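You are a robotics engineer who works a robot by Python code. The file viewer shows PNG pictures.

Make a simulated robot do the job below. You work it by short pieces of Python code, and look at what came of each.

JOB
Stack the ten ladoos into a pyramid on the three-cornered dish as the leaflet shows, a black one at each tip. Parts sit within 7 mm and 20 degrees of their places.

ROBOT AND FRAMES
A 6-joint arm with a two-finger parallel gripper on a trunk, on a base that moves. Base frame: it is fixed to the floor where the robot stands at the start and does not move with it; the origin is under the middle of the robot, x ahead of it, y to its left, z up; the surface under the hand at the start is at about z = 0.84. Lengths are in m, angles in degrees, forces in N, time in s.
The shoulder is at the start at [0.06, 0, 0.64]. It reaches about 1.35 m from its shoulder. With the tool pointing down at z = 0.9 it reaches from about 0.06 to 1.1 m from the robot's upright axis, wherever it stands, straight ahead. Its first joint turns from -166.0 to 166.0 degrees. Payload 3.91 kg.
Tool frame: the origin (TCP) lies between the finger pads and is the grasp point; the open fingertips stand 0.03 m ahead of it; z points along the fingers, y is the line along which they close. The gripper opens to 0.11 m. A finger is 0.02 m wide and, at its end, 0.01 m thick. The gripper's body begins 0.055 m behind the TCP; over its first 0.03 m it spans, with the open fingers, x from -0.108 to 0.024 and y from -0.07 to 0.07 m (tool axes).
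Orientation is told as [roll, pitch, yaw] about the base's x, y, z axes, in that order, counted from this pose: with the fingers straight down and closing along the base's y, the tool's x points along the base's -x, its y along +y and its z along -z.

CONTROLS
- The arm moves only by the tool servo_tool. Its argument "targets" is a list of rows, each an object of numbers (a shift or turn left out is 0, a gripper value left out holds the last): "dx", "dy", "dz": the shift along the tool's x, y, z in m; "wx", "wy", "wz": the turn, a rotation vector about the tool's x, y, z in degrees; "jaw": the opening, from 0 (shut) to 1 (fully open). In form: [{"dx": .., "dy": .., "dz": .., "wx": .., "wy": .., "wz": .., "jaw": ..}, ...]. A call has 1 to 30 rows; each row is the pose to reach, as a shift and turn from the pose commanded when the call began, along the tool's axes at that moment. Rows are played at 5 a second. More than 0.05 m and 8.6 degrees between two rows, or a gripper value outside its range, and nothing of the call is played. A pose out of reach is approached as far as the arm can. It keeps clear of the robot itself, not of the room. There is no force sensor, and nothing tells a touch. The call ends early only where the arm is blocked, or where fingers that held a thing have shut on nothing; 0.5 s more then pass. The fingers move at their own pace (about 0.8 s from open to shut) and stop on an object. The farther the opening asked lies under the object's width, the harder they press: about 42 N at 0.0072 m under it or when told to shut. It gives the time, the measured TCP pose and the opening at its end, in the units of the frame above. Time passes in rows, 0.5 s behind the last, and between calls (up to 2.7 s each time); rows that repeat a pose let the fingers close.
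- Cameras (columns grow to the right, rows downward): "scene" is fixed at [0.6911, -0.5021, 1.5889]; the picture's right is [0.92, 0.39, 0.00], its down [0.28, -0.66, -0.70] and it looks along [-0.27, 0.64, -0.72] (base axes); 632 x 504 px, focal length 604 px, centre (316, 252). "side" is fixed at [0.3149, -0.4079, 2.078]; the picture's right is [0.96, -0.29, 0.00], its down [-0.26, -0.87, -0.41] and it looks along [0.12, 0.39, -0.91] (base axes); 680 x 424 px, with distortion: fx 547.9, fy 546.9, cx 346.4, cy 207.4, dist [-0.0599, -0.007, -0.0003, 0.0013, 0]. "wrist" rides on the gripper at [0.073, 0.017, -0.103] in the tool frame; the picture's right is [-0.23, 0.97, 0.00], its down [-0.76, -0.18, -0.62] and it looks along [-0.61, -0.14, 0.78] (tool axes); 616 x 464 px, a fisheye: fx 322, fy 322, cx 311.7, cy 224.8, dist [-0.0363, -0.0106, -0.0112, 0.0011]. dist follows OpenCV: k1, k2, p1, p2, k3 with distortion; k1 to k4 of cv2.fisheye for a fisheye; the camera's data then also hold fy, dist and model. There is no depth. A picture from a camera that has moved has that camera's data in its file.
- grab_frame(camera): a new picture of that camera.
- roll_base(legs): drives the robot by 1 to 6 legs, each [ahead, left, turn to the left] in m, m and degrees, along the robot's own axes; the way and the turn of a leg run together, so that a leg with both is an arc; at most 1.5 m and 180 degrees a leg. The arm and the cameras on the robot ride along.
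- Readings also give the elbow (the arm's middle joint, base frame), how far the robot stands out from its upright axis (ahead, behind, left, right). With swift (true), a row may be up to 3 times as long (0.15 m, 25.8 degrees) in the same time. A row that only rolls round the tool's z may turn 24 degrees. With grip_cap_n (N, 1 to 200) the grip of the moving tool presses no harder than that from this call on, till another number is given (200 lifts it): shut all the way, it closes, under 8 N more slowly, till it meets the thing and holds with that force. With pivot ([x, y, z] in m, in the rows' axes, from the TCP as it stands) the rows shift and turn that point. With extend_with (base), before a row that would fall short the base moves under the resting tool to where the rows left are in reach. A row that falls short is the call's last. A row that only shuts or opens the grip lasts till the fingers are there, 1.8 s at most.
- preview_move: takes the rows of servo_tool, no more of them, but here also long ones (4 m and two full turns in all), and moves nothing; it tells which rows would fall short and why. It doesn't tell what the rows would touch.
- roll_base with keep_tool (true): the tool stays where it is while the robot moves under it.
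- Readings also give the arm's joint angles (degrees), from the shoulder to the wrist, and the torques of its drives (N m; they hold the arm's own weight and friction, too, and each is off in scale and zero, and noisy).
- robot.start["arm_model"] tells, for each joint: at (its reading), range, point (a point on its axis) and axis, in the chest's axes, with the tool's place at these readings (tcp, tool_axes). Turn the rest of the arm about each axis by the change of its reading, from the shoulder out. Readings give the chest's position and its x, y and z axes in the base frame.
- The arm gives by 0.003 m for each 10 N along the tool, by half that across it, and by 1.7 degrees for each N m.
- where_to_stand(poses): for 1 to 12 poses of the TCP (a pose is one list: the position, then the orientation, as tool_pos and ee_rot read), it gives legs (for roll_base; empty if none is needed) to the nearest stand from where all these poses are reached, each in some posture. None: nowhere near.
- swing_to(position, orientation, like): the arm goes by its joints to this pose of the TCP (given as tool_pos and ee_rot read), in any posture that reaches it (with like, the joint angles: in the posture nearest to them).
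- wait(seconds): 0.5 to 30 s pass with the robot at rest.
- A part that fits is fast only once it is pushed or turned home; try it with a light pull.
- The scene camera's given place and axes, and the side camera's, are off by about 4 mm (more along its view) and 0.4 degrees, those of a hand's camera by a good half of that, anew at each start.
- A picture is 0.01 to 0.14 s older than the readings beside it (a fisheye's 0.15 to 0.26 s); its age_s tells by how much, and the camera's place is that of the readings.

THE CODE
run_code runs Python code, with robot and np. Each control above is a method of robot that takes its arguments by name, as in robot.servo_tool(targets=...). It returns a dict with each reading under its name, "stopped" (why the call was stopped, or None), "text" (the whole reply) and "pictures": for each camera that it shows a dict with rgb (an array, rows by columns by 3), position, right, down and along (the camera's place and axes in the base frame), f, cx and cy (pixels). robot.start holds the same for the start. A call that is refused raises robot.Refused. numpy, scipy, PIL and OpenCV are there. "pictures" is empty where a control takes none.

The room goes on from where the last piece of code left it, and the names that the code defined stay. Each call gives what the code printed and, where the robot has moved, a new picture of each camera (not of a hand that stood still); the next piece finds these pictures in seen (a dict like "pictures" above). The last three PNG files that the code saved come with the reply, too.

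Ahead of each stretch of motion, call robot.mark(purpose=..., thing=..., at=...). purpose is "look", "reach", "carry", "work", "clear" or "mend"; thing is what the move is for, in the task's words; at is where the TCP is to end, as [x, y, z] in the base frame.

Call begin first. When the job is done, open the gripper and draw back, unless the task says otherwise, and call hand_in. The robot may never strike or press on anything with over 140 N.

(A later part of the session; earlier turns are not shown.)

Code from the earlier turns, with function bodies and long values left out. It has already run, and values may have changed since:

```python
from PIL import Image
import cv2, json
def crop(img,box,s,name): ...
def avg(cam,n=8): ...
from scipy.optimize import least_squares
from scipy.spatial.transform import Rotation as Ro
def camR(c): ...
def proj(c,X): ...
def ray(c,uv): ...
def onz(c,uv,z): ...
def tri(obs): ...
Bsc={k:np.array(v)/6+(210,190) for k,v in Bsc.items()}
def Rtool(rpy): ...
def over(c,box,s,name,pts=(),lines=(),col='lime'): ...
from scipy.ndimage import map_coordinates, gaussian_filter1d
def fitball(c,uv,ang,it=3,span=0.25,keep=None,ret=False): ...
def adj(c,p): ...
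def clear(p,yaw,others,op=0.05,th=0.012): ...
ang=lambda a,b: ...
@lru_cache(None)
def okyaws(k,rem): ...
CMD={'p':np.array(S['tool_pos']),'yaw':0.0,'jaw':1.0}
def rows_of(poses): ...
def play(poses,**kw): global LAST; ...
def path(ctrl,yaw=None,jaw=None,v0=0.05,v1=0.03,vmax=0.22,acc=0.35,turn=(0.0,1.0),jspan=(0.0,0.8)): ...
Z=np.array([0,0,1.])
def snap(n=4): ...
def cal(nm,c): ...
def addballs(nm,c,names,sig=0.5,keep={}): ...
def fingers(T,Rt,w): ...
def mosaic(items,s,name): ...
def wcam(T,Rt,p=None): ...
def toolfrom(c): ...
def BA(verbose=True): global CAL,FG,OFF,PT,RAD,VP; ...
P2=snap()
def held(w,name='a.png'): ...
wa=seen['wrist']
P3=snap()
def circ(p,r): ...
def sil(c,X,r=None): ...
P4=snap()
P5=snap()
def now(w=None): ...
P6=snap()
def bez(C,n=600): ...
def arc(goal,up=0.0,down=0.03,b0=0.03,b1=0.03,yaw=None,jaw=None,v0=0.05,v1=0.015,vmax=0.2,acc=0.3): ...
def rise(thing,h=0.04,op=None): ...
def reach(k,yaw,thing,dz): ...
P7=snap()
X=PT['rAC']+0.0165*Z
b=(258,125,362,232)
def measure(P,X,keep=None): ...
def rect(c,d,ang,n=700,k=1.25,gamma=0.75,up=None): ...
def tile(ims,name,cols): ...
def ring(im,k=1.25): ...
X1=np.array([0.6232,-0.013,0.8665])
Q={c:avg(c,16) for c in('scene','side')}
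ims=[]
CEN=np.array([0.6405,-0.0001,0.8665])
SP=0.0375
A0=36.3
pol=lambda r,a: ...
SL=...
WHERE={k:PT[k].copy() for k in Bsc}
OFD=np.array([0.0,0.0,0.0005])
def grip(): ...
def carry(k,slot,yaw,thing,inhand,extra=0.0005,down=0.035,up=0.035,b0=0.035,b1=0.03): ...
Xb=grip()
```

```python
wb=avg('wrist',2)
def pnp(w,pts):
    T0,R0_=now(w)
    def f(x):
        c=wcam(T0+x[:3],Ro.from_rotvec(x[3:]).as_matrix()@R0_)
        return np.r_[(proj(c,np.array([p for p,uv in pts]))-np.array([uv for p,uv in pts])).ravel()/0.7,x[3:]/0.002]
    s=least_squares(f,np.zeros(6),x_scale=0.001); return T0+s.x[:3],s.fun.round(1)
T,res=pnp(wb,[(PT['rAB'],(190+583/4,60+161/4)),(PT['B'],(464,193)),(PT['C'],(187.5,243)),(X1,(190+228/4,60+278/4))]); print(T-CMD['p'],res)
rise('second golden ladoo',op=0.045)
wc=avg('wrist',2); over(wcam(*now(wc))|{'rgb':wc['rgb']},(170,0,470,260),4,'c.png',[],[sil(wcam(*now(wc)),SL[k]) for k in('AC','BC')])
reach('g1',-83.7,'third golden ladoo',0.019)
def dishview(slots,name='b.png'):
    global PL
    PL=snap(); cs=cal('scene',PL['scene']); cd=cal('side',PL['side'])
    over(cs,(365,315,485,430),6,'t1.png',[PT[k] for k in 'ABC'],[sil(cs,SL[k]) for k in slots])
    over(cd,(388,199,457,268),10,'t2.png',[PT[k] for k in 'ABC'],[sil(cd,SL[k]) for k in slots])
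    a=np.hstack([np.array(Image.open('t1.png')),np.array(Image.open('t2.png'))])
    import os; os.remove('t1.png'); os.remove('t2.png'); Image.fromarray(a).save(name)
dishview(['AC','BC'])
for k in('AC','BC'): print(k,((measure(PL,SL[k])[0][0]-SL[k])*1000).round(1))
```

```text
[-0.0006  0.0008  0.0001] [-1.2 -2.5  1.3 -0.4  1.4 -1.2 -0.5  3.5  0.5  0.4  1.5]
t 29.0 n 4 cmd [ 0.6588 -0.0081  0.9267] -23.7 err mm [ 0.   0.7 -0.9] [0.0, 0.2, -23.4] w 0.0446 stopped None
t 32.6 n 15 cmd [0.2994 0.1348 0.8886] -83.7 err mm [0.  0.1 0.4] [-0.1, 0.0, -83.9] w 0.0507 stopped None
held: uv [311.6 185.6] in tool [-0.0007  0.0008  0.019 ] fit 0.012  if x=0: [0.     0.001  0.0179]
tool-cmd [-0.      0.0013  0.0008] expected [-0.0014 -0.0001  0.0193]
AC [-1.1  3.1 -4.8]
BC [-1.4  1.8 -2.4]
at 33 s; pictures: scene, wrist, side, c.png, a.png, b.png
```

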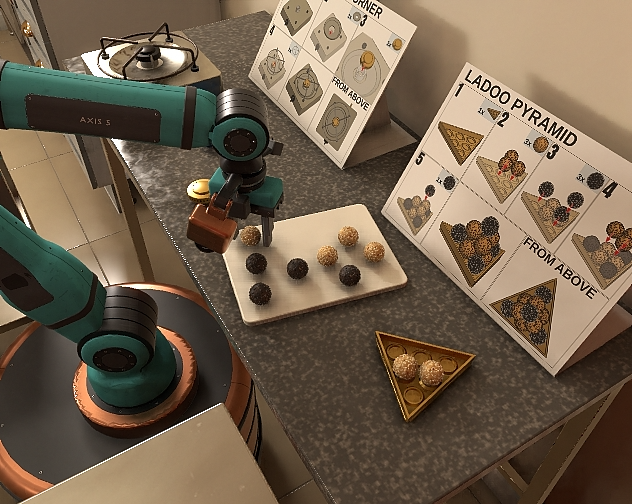

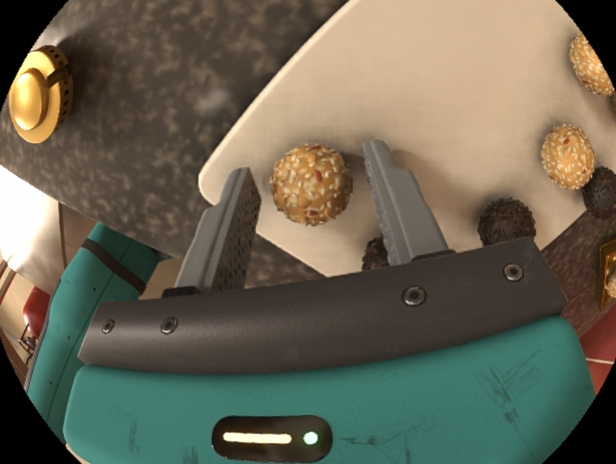

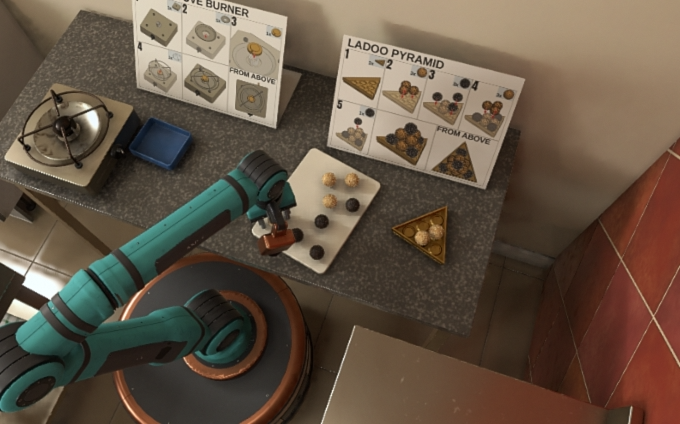

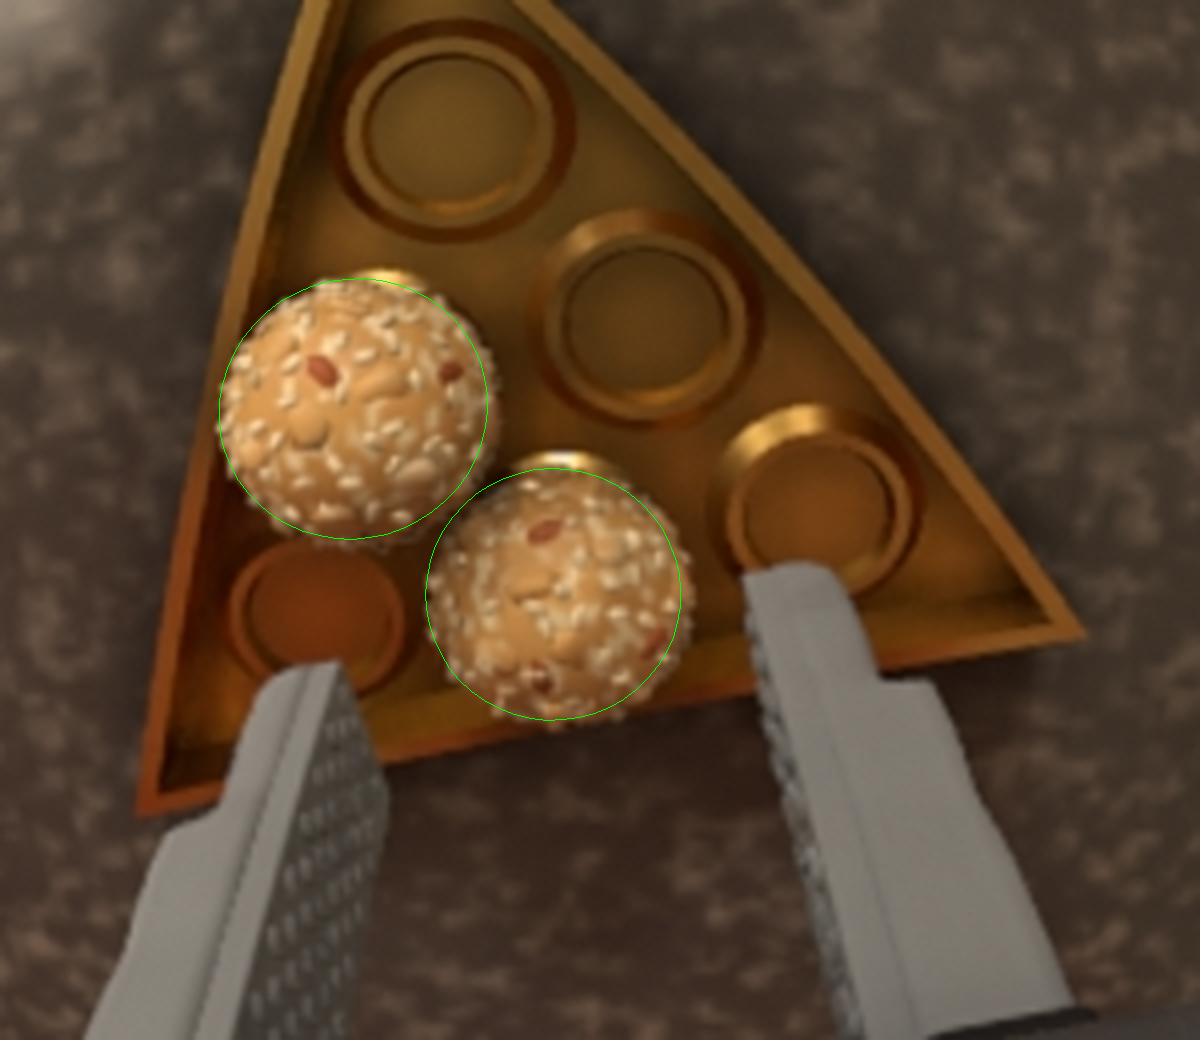

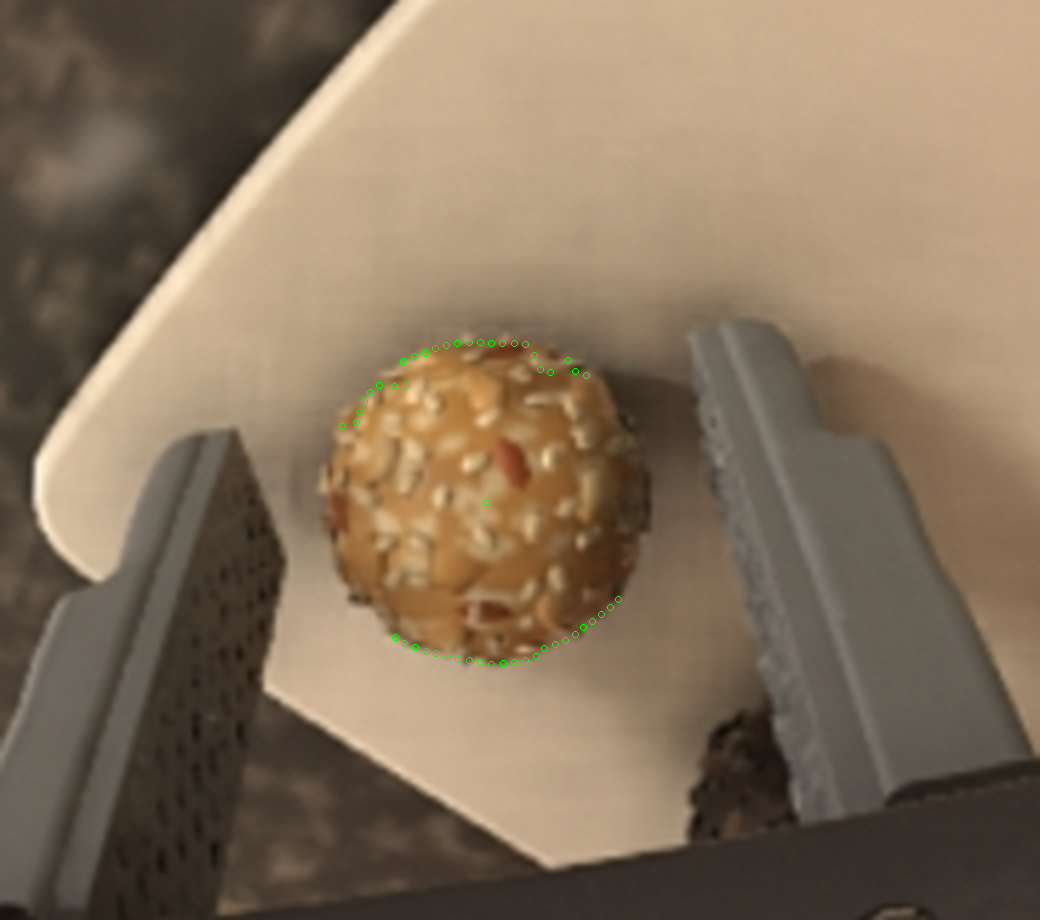

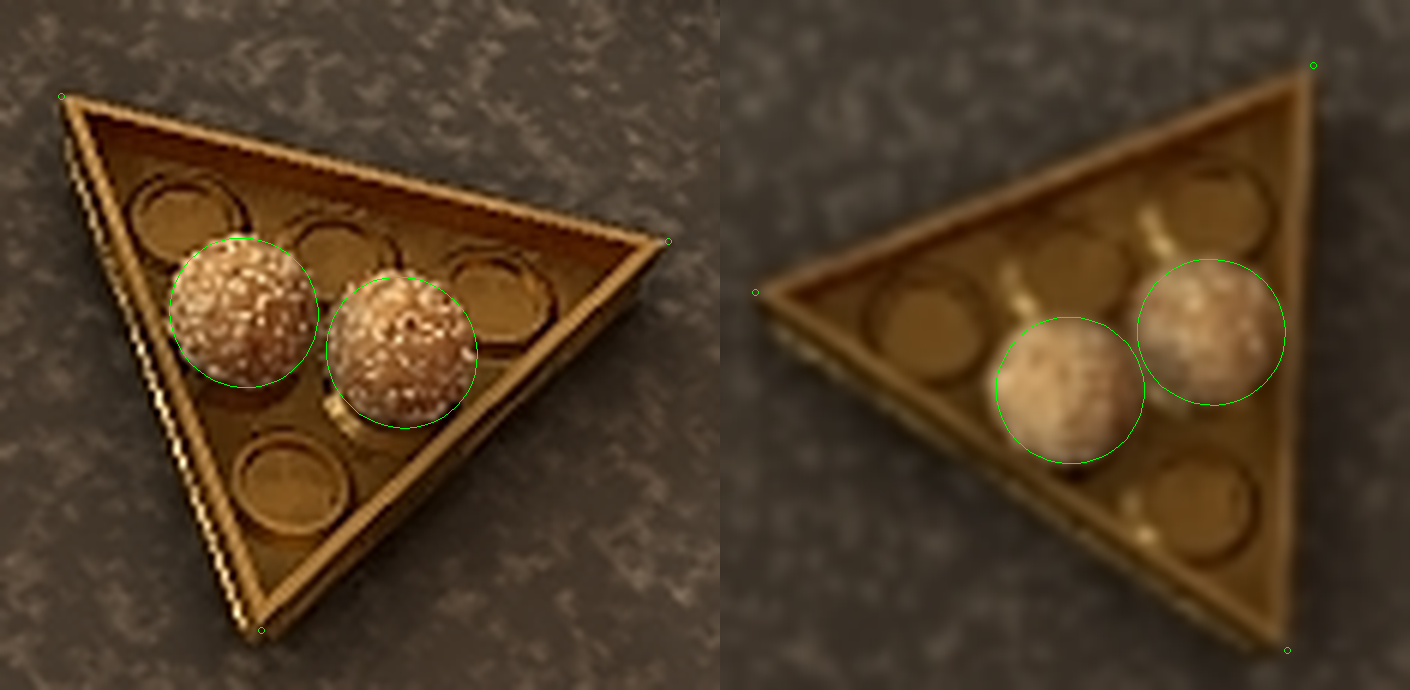

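```python
OFD=np.array([-0.0003,0.0009,0.0002]); OFB=np.array([0.0002,0.0005,0.0005])
Xb=grip()
carry('g1','AB',-83.7,'third golden ladoo',[-0.0007,0,0.0192])
```

```text
t 34.5 n 1 cmd [0.2994 0.1348 0.8886] -83.7 err mm [0.2 0.3 0.6] [-0.2, 0.1, -83.9] w 0.0335 stopped None
held: uv [309.9 185.3] in tool [-0.0002  0.0002  0.0188] fit 0.014  if x=0: [0.     0.0002 0.0184]
{'g2': 2.9, 'g3': 2.7}
t 39.0 n 18 cmd [0.6383 0.0212 0.886 ] -83.7 err mm [ 0.7  0.1 -0.5] [-0.2, 0.1, -83.9] w 0.0335 stopped None
held: uv [309.6 185.3] in tool [0.001  0.0004 0.0169] fit 0.017  if x=0: [0.     0.0001 0.0185]
tool-cmd [0.0001 0.0009 0.0003] ball-slot [0.0004 0.0001 0.0006]
at 39 s; pictures: scene, wrist, side, a.png, b.png
```

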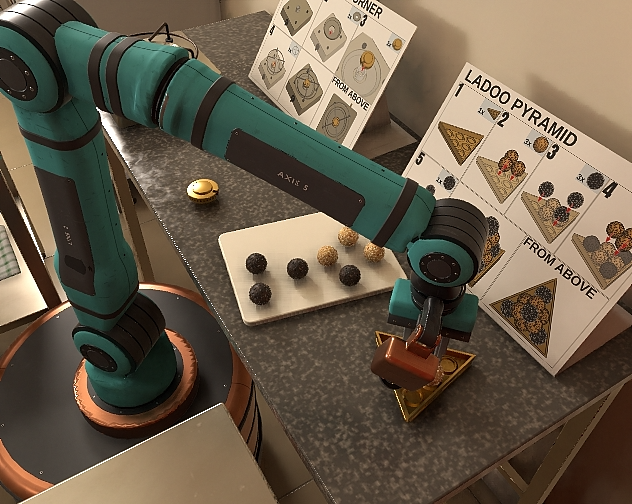

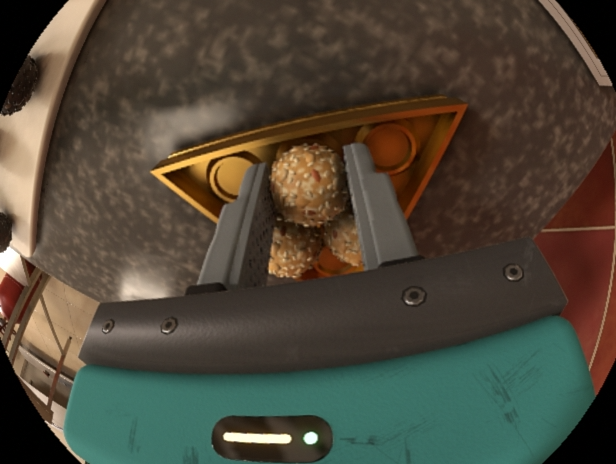

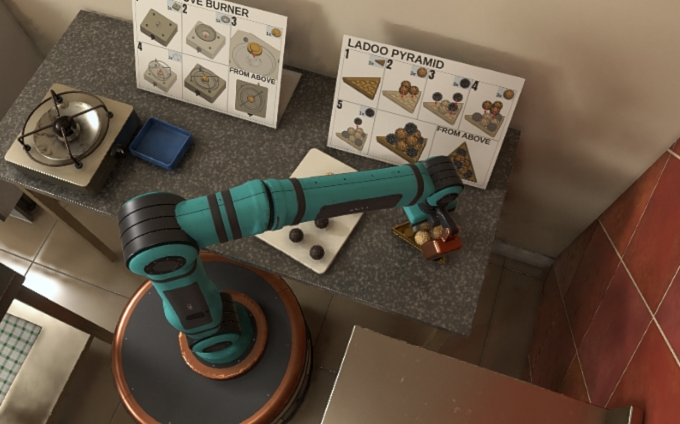

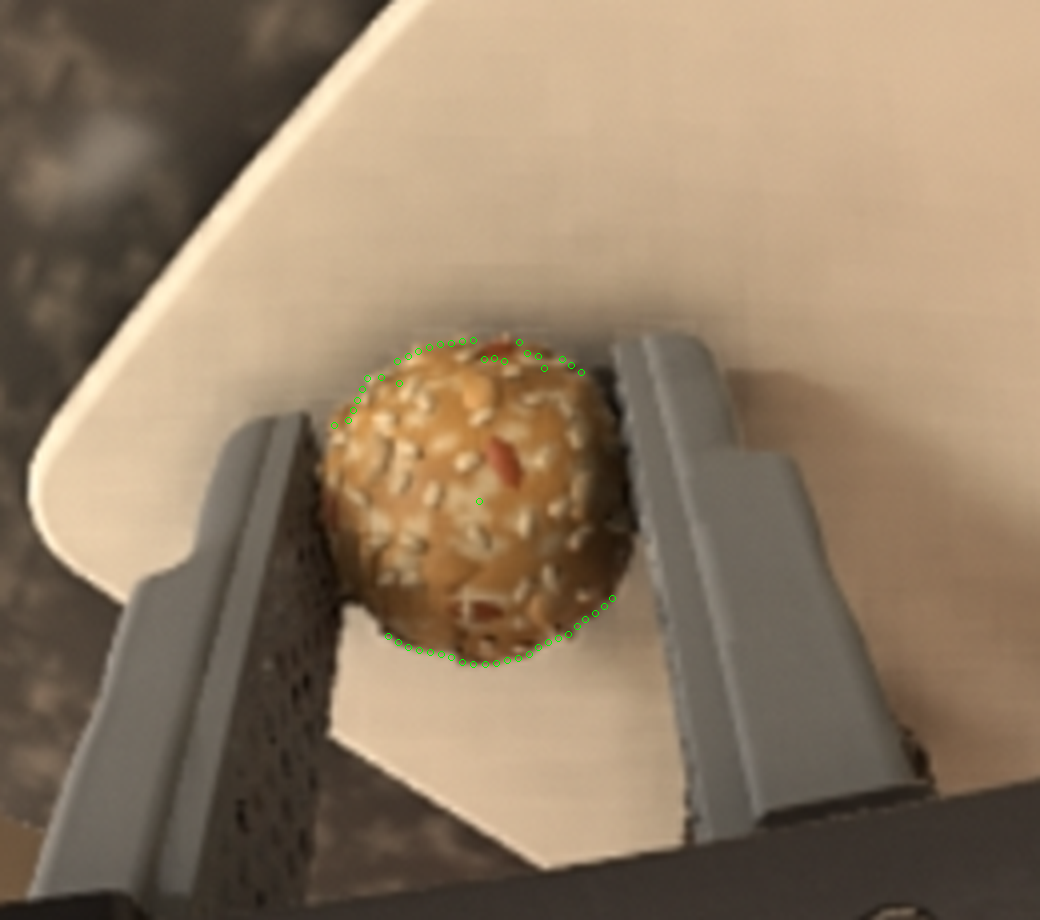

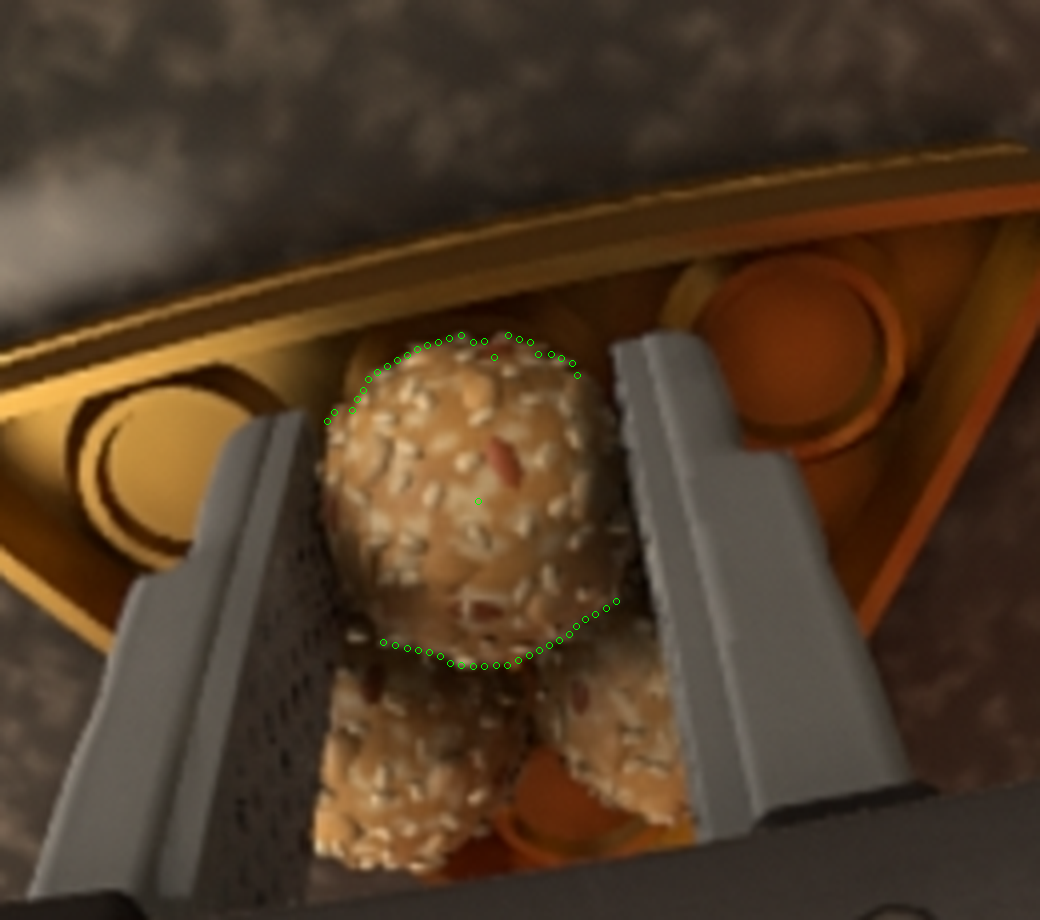

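```python
def wview(slots,name='c.png'):
    global wc
    wc=avg('wrist',2); c=wcam(*now(wc))|{'rgb':wc['rgb']}; over(c,(150,0,480,280),3.5,name,[PT[k] for k in 'ABC'],[sil(c,SL[k]) for k in slots])
rise('third golden ladoo',op=0.045); DONE=['AC','BC','AB']; wview(DONE)
reach('k2',-83.7,'first black ladoo',0.021)
dishview(DONE)
```

```text
t 40.5 n 4 cmd [0.6383 0.0212 0.926 ] -83.7 err mm [ 1.5 -0.5  1.2] [-0.2, 0.1, -83.9] w 0.0446 stopped None
t 43.4 n 12 cmd [0.3732 0.0238 0.8905] -83.7 err mm [1.5 1.1 0.9] [-0.1, 0.1, -83.9] w 0.0503 stopped None
held: uv [308.8 180.1] in tool [ 0.0005 -0.0002  0.0221] fit 0.013  if x=0: [ 0.     -0.0003  0.023 ]
tool-cmd [0.0013 0.0004 0.001 ] expected [ 0.0001 -0.001   0.0215]
at 43 s; pictures: scene, wrist, side, c.png, a.png, b.png
```

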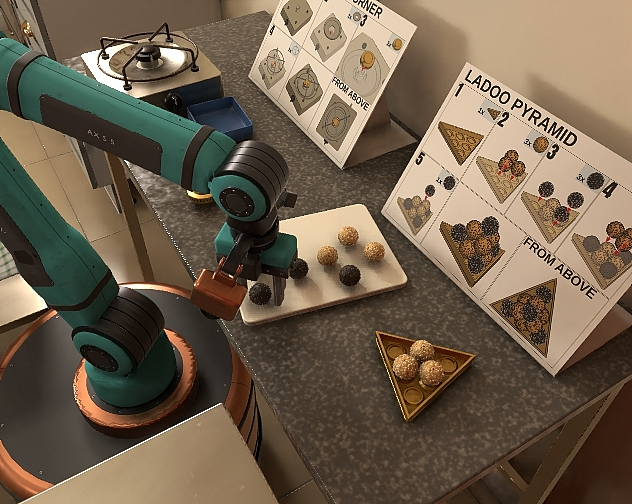

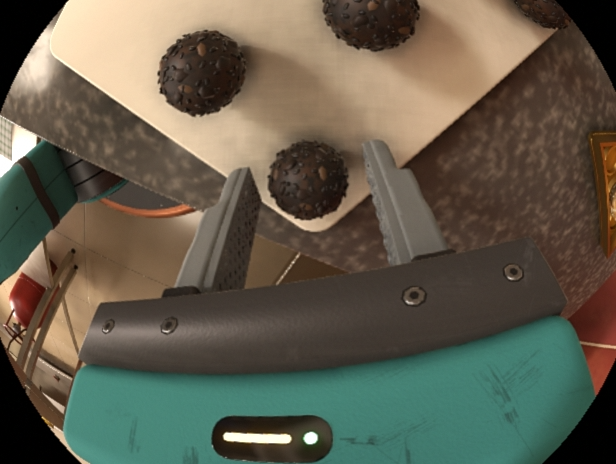

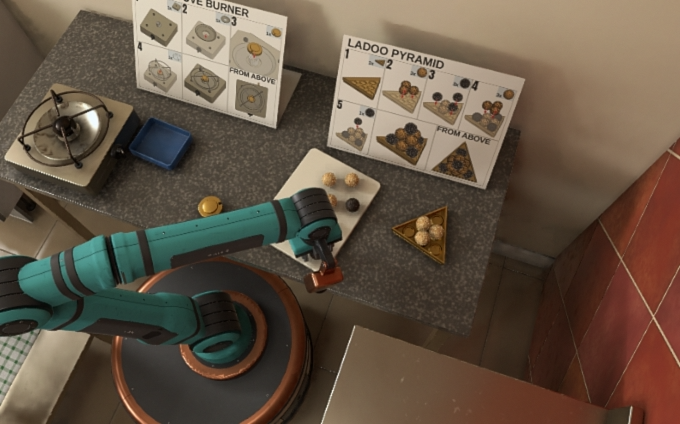

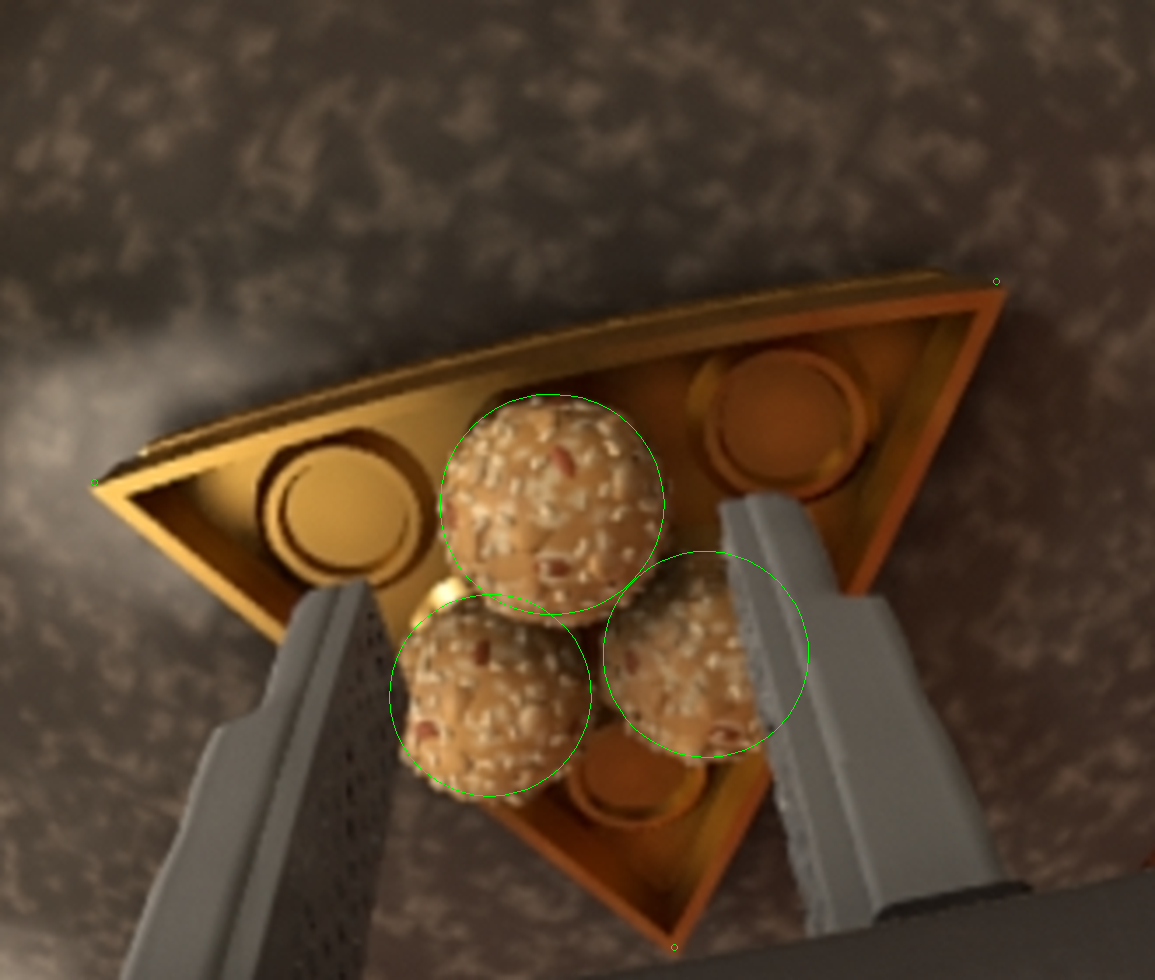

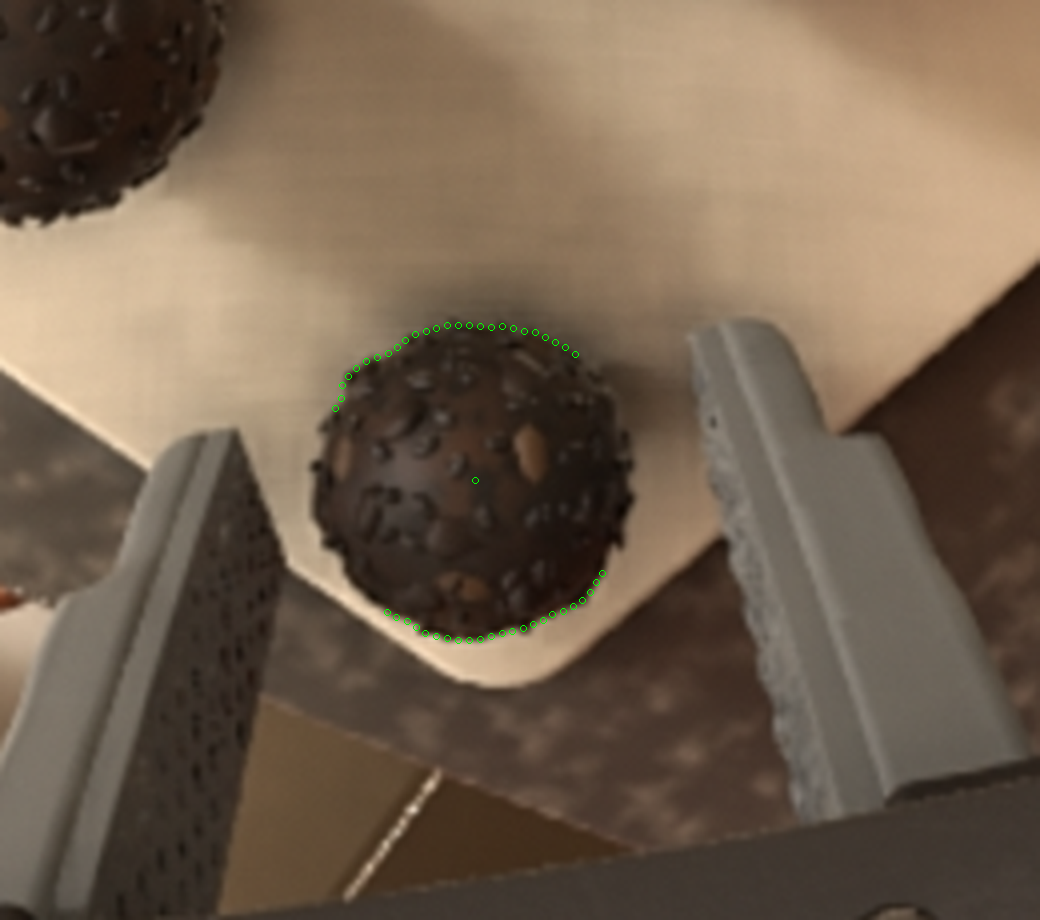

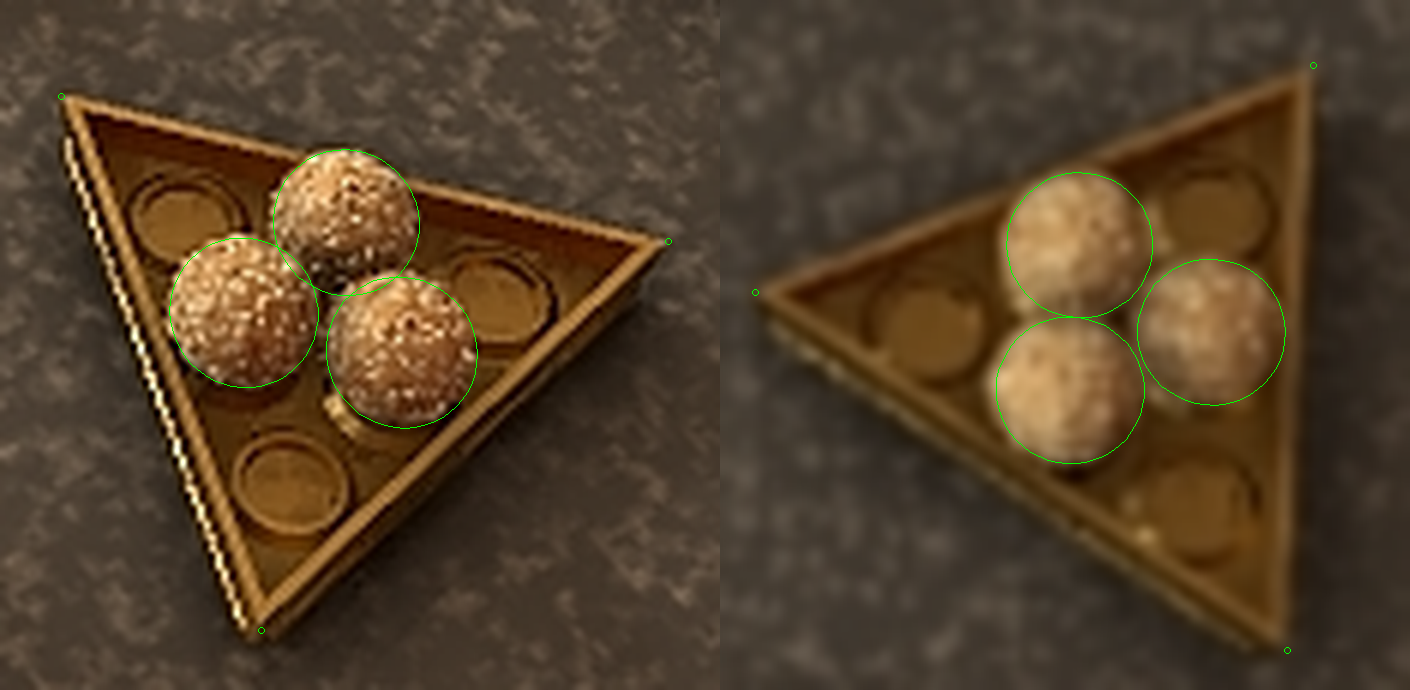

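```python
def onball(c,Xc,uv,r=0.0170):
    d=ray(c,uv); o=c['position']-Xc; b=d@o; t=-b-np.sqrt(np.maximum(b*b-(o@o-r*r),0)); n=o+d*t[:,None]; return n/np.linalg.norm(n,axis=1,keepdims=True)
def centre(c,uv,rpx): return c['position']+ray(c,uv)[0]*RAD/np.sin(rpx/322)
ca=cal('wrist',P2['wrist']); Xa=centre(ca,(310.4,182),39.5)
na=onball(ca,Xa,np.array([(310,335),(485,325),(265,160),(235,235),(385,585)])/7+(258,125)); print(na)
cb=cal('wrist',wb); Xb_=onz(cb,(190+228/4,60+278/4),0.8665)[0]
nb=onball(cb,Xb_,np.array([(170,238),(155,318),(333,236),(250,257)])/4+(190,60)); print(nb)
Rb,e=Ro.align_vectors(nb,na[:4]); print(e,'up axis now',Rb.apply(Z),'tilt',np.degrees(np.arccos(Rb.apply(Z)[2])))
UP=Rb.apply(Z); wAB=wc
ims=[]
cc=cal('wrist',wAB); c6=cal('wrist',P6['wrist'])
for c,XX in[(cb,Xb_),(cc,onz(cc,(150+497/3.5,703/3.5),0.8665)[0]),(c6,centre(c6,(310,181.3),40))]:
    a=np.arcsin(RAD/np.linalg.norm(XX-c['position']))
    im,(d,e1,e2)=rect(c,XX-c['position'],a,n=600,up=UP); im=ring(im)
    print('bottom angle from view',np.degrees(np.arccos(UP@d)))
    cv2.circle(im,(int(300-240*UP@e1),int(300-240*UP@e2)),5,(0,0,255),1); ims.append(im)
ims.append(ring(rect(ca,Xa-ca['position'],39.5/322,n=600,up=Z)[0]))
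tile(ims,'a.png',2)
```

```text
[[-0.5479 -0.4315  0.7167]
 [-0.7663  0.1024  0.6343]
 [-0.7125 -0.6919 -0.1161]
 [-0.5995 -0.7379  0.3101]
 [ 0.1062  0.1134  0.9879]]
[[-0.5141  0.2486  0.8209]
 [-0.255  -0.0557  0.9653]
 [ 0.0671  0.8277  0.5571]
 [-0.1701  0.5107  0.8427]]
0.31096791313171374 up axis now [-0.8367 -0.3283  0.4383] tilt 64.00370357210011
bottom angle from view 114.69223505642744
bottom angle from view 93.94985818714142
bottom angle from view 146.63446507350008
at 43 s; pictures: a.png
```

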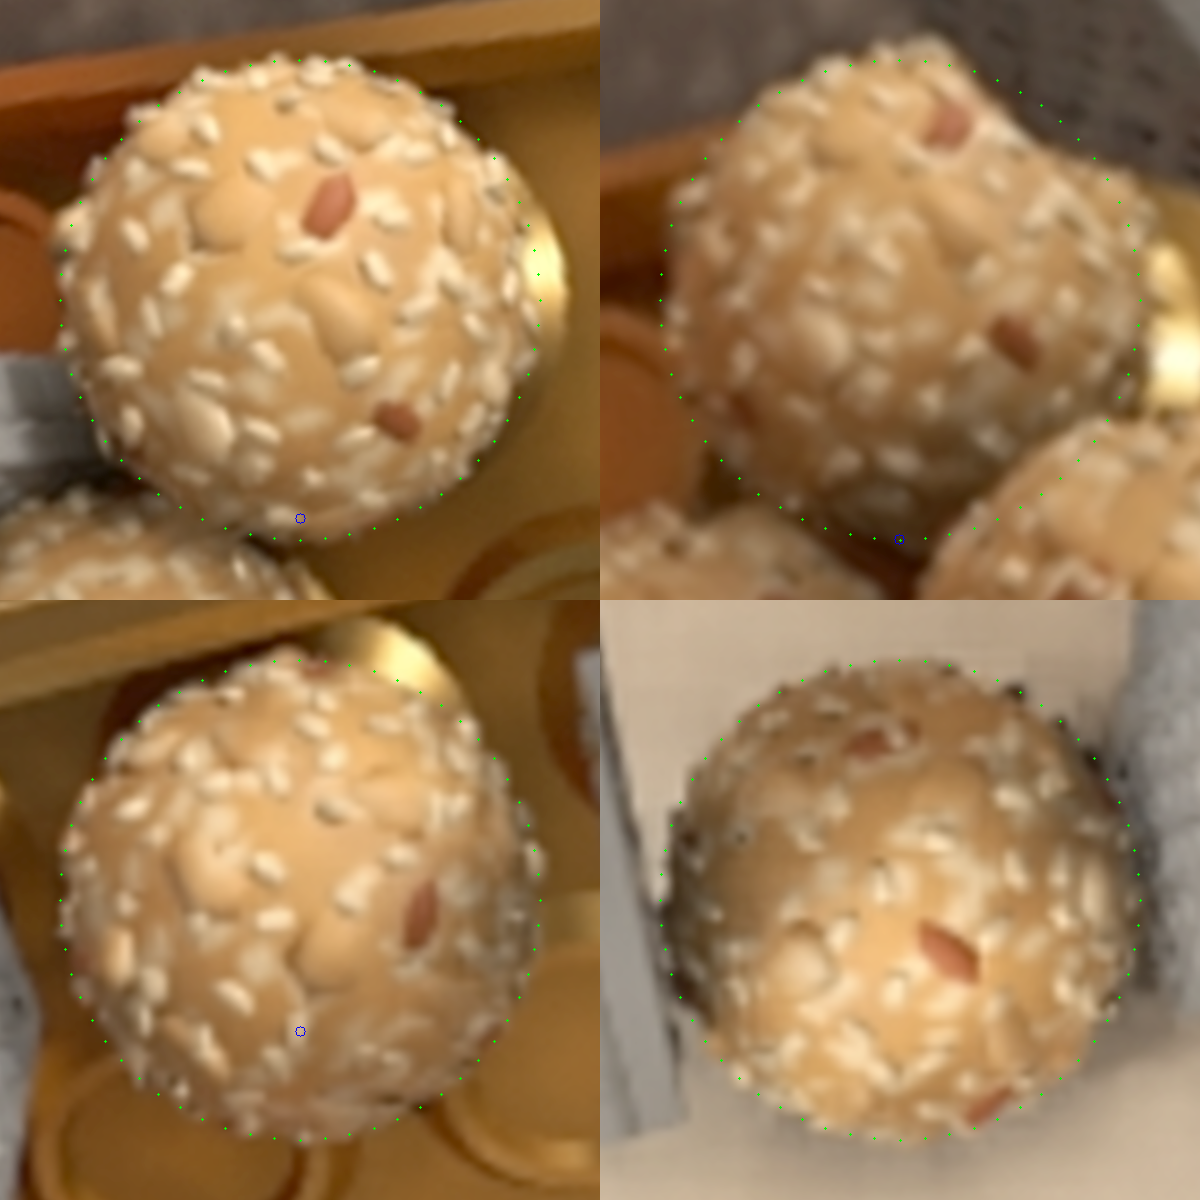

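```python
def sample(c,Xc,N,r=0.0168):
    Pw=Xc+r*N; q=proj(c,Pw)-.5; v=c['position']-Pw; v/=np.linalg.norm(v,axis=1,keepdims=True); cosv=(v*N).sum(1)
    col=np.stack([map_coordinates(c['rgb'][...,k].astype(float),[q[:,1],q[:,0]],order=3,mode='nearest') for k in range(3)],-1)
    return col,cosv
def azmap(views,n=600,maxa=130,R=np.eye(3)):
    t=(np.arange(n)+.5-n/2)/(n/2)*np.radians(maxa); U,V=np.meshgrid(t,-t); a=np.hypot(U,V)
    N=np.stack([np.sin(a)*U/a,np.sin(a)*V/a,np.cos(a)],-1).reshape(-1,3)@R.T; acc=0; W=0
    for c,Xc in views:
        col,cv_=sample(c,Xc,N); w=np.clip(cv_-0.12,0,1)**6; acc=acc+col*w[:,None]; W=W+w
    im=np.clip(acc/np.maximum(W,1e-30)[:,None],0,255).reshape(n,n,3); return (255*(im/255)**0.8).astype(np.uint8)
c7=cal('wrist',P7['wrist'])
V_g2=[(ca,Xa)]
V_g3=[(c7,centre(c7,(306.5,180.3),40.2))]
V_g1=[(cc,centre(cc,(150+555/3.5,511/3.5),32.5))]
uv,a,q=fitball(c7,proj(c7,PT['g1'])[0],RAD/np.linalg.norm(PT['g1']-c7['position'])); V_g1b=[(c7,centre(c7,uv,a*322))]
V_t=[(cb,Xb_),(c6,centre(c6,(310,181.3),40)),(cc,onz(cc,(150+497/3.5,703/3.5),0.8665)[0])]
tile([azmap(V_g2),azmap(V_g3),azmap(V_g1+V_g1b),azmap(V_t)],'a.png',2)
tile([azmap([v],n=500) for v in V_t],'b.png',3)
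crop(wAB['rgb'],(235,150,335,250),10,'c.png')
```

```text
at 43 s; pictures: a.png, b.png, c.png
```

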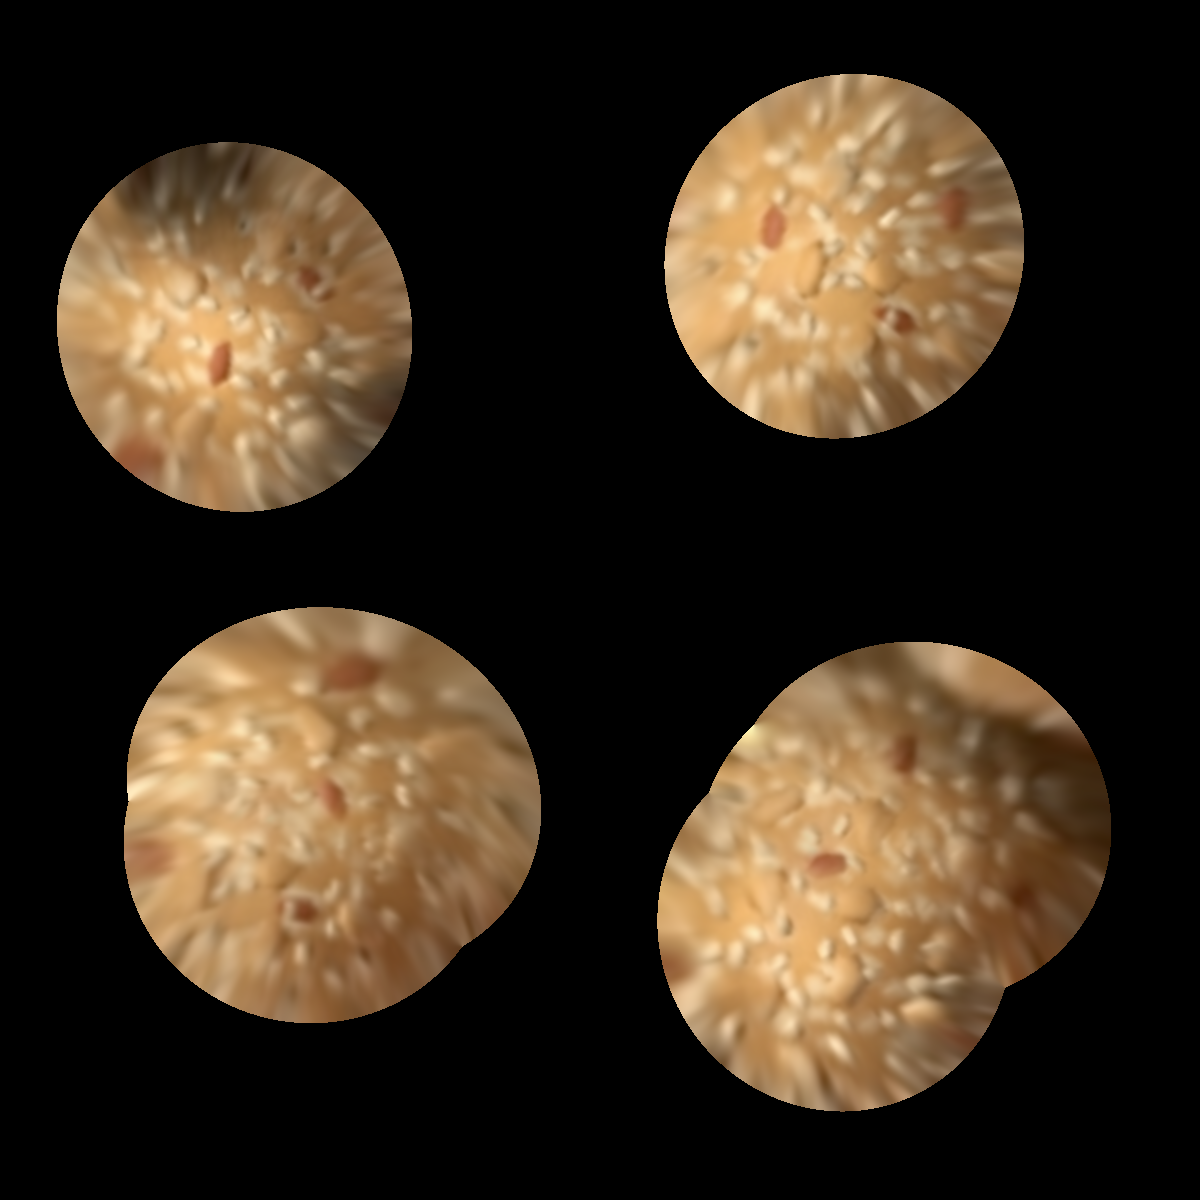

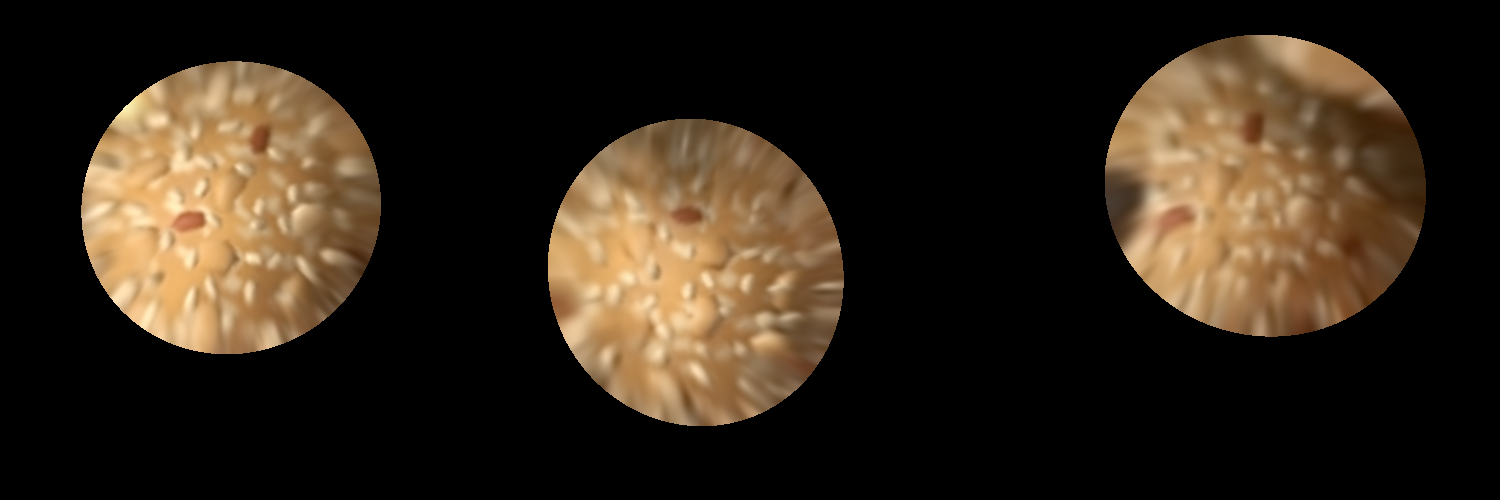

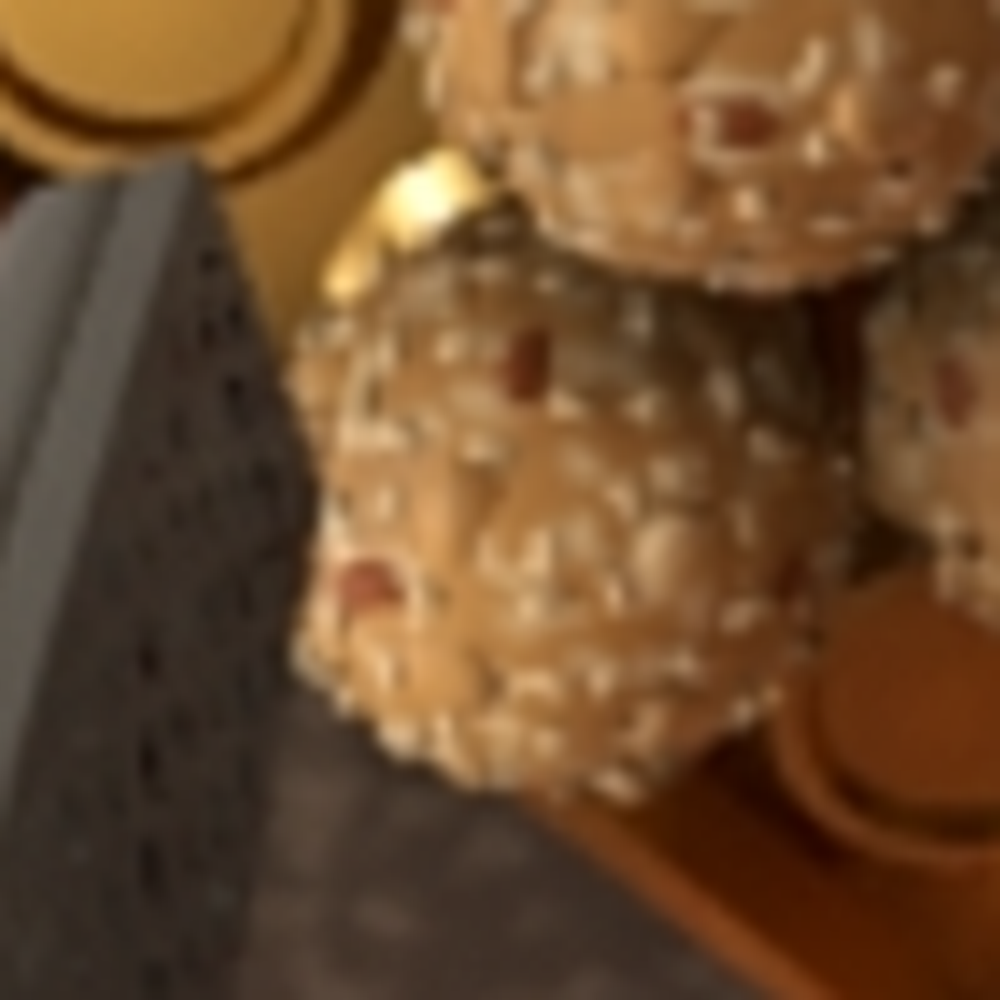

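```python
from scipy.ndimage import gaussian_filter
from scipy.spatial import cKDTree
n=24000; i=np.arange(n)+.5; zz=1-2*i/n; ph=i*np.pi*(1+5**.5); NS=np.c_[np.sqrt(1-zz**2)*np.cos(ph),np.sqrt(1-zz**2)*np.sin(ph),zz]; tree=cKDTree(NS)
nn=tree.query(NS,k=250)[1]
def feat(views,mn=0.35):
    acc=0;W=0
    for c,Xc in views:
        col,cv_=sample(c,Xc,NS); col=np.maximum(col,5); m=(cv_>mn)*1.0
        f=np.log(col[:,1]/col[:,0]); f=(f*m)[nn[:,:9]].sum(1)/np.maximum(m[nn[:,:9]].sum(1),1)-(f*m)[nn].sum(1)/np.maximum(m[nn].sum(1),1)
        w=m*cv_**6; acc=acc+np.clip(f,-.15,.15)*w; W=W+w
    return acc/np.maximum(W,1e-12),W
gt,gp=np.meshgrid((np.arange(180)+.5)*np.pi/180,(np.arange(360)+.5)*np.pi/180-np.pi,indexing='ij')
LUT=tree.query(np.stack([np.sin(gt)*np.cos(gp),np.sin(gt)*np.sin(gp),np.cos(gt)],-1))[1]
def look(V): return LUT[np.clip((np.degrees(np.arccos(np.clip(V[...,2],-1,1)))).astype(int),0,179),(np.degrees(np.arctan2(V[...,1],V[...,0]))+180).astype(int)%360]
def score(Fa,Fb,Rs,step=8):
    idx=np.where(Fa[1]>0)[0][::step]; out=[]
    for k in range(0,len(Rs),2000):
        j=look(np.einsum('rij,nj->rni',Rs[k:k+2000].astype(np.float32),NS[idx].astype(np.float32),optimize=True)); m=Fb[1][j]>0; a=Fa[0][idx]*m; b=Fb[0][j]*m
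        out.append((a*b).sum(1)/np.sqrt((a*a).sum(1)*(b*b).sum(1)+1e-9)*np.sqrt(m.sum(1)*step/1000))
    return np.concatenate(out)
def search(Fa,Fb,Rs,top=30):
    s=score(Fa,Fb,Rs,11); res=[]
    for k in np.argsort(-s)[:top]:
        R=Rs[k]
        for sg in(3,1):
            C=Ro.from_rotvec(np.random.randn(120,3)*np.radians(sg)).as_matrix()@R; ss=score(Fa,Fb,C,3); R=C[ss.argmax()]
        res.append((ss.max(),R))
    res.sort(key=lambda t:-t[0]); return res
Ry=(Ro.from_rotvec(np.random.randn(3000,3)*0.07)*Ro.from_euler('z',np.random.rand(3000,1)*360,degrees=True)).as_matrix()
M=feat(V_g3)
for V in(V_g1,V_g1b,V_g2):
    F=feat(V); res=search(F,M,Ry,6); s,R=res[0]; print([round(r[0],2) for r in res],Ro.from_matrix(R).as_euler('xyz',degrees=True).round(0))
    j=look(NS@R); W=M[1]+F[1][j]; M=((M[0]*M[1]+F[0][j]*F[1][j])/np.maximum(W,1e-12),W)
Ft=feat(V_t); res=search(M,Ft,Ro.random(150000).as_matrix(),40)
for s,R in res[:8]: print(round(s,2),'up',(R@Z).round(2))
```

```text
[np.float64(1.71), np.float64(1.7), np.float64(1.7), np.float64(1.7), np.float64(1.7), np.float64(1.69)] [  4.   2. -14.]
[np.float64(1.89), np.float64(1.89), np.float64(1.89), np.float64(1.89), np.float64(1.88), np.float64(1.88)] [  1.   2. -10.]
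[np.float64(1.96), np.float64(1.96), np.float64(1.95), np.float64(1.95), np.float64(1.95), np.float64(1.94)] [  -0.   -2. -157.]
1.48 up [ 0.59  0.81 -0.07]
1.48 up [ 0.58  0.81 -0.06]
1.47 up [ 0.59  0.81 -0.06]
1.47 up [ 0.58  0.81 -0.06]
1.47 up [ 0.58  0.81 -0.06]
0.71 up [-0.54  0.75 -0.38]
0.71 up [0.76 0.23 0.61]
0.7 up [0.77 0.23 0.6 ]
at 43 s; pictures: none, as the robot has not moved
```

```python
Rt0=res[0][1]; UP=Rt0@Z
def refine(F,R):
    for sg in(5,2,1,0.5):
        C=Ro.from_rotvec(np.random.randn(300,3)*np.radians(sg)).as_matrix()@R; ss=score(M,F,C,2); R=C[ss.argmax()]
    return ss.max(),R
c4=cal('wrist',P4['wrist'])
for V in [[(c4,centre(c4,(308.3,174.4),39.2))]]+[[v] for v in V_t]:
    s,R=refine(feat(V),Rt0); print(round(s,2),(R@Z).round(2))
# obstacle points: rim top edges, ring tops, floor
rim=[]
cen=np.r_[CEN[:2],0.8598]
for a,b in('AB','BC','CA'):
    for k in(1,0.92): rim.append(cen+k*(np.linspace(PT[a],PT[b],80)-cen))
obs=np.concatenate(rim+[circ(np.r_[SL[k][:2],0.8515],0.012) for k in('A','C','AC')]); obs=obs[np.linalg.norm(obs-SL['AC'],axis=1)<0.06]
def fdist(Q,w0_=0.0335,w1_=0.043):
    d=[]
    for z0,z1,th in((0.012,0.03,0.0114),(-0.055,0.012,0.0165)):
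        e=np.c_[np.abs(Q[:,0])-0.0103,np.maximum(np.abs(Q[:,1])-w1_/2-th,w0_/2-np.abs(Q[:,1])),np.maximum(Q[:,2]-z1,z0-Q[:,2])]
        d.append(np.linalg.norm(np.maximum(e,0),axis=1)+np.minimum(e.max(1),0))
    return np.minimum(*d)
def clr(R,inh,dz=0):
    T=SL['AC']+dz*Z-R@inh
    return np.r_[fdist((np.array([SL['AB'],SL['BC']])-T)@R)-0.0172,fdist((obs-T)@R).min()]
Rv=Rtool([0,0,36.3])
def unpack(x):
    Rs=[Rv@Ro.from_rotvec(x[3*i:3*i+3],degrees=True).as_matrix() for i in range(4)]
    return Rs,np.array([x[12]/1000,0,x[13]/1000])
def fin(x):
    (G1,R1,G2,R2),inh=unpack(x); return R2@G2.T@R1@G1.T@UP
from scipy.optimize import minimize
for sgn in(1,-1):
    x=np.r_[0,-10*sgn,0,0,37*sgn,0,0,-10*sgn,0,0,37*sgn,0,-1,22,2]; print(sgn,fin(x))
    if fin(x)[2]>0.5: x0=x
def cons(x):
    Rs,inh=unpack(x); return np.concatenate([clr(R,inh,0.0005*(i%2)) for i,R in enumerate(Rs)])*1000-x[14]
s=minimize(lambda x:-x[14]+1e-4*(x[:12]**2).sum(),x0,method='SLSQP',bounds=[(-45,45)]*12+[(-2,2),(21.5,22.5),(-5,10)],constraints=[{'type':'ineq','fun':cons},{'type':'eq','fun':lambda x:fin(x)[:2]*50}],options={'maxiter':300})
print(s.x.round(1),cons(s.x)+s.x[14],fin(s.x)); XM=s.x
```

```text
1.08 [ 0.63  0.78 -0.01]
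1.64 [ 0.63  0.77 -0.01]
1.06 [ 0.63  0.77 -0.06]
1.4 [ 0.6   0.8  -0.05]
1 [-0.2849  0.1645 -0.9444]
-1 [-0.1787  0.2425  0.9536]
[  2.3  16.5  -5.4   0.3 -36.7   1.4   8.7   3.8  -6.3   0.3 -36.5   1.5  -0.9  22.5   2.8] [6.0956 2.8153 2.8153 2.8153 3.7519 2.8153 7.6947 3.6943 2.8153 2.8153 3.7539 2.8153] [ 0. -0.  1.]
at 43 s; pictures: none, as the robot has not moved
```

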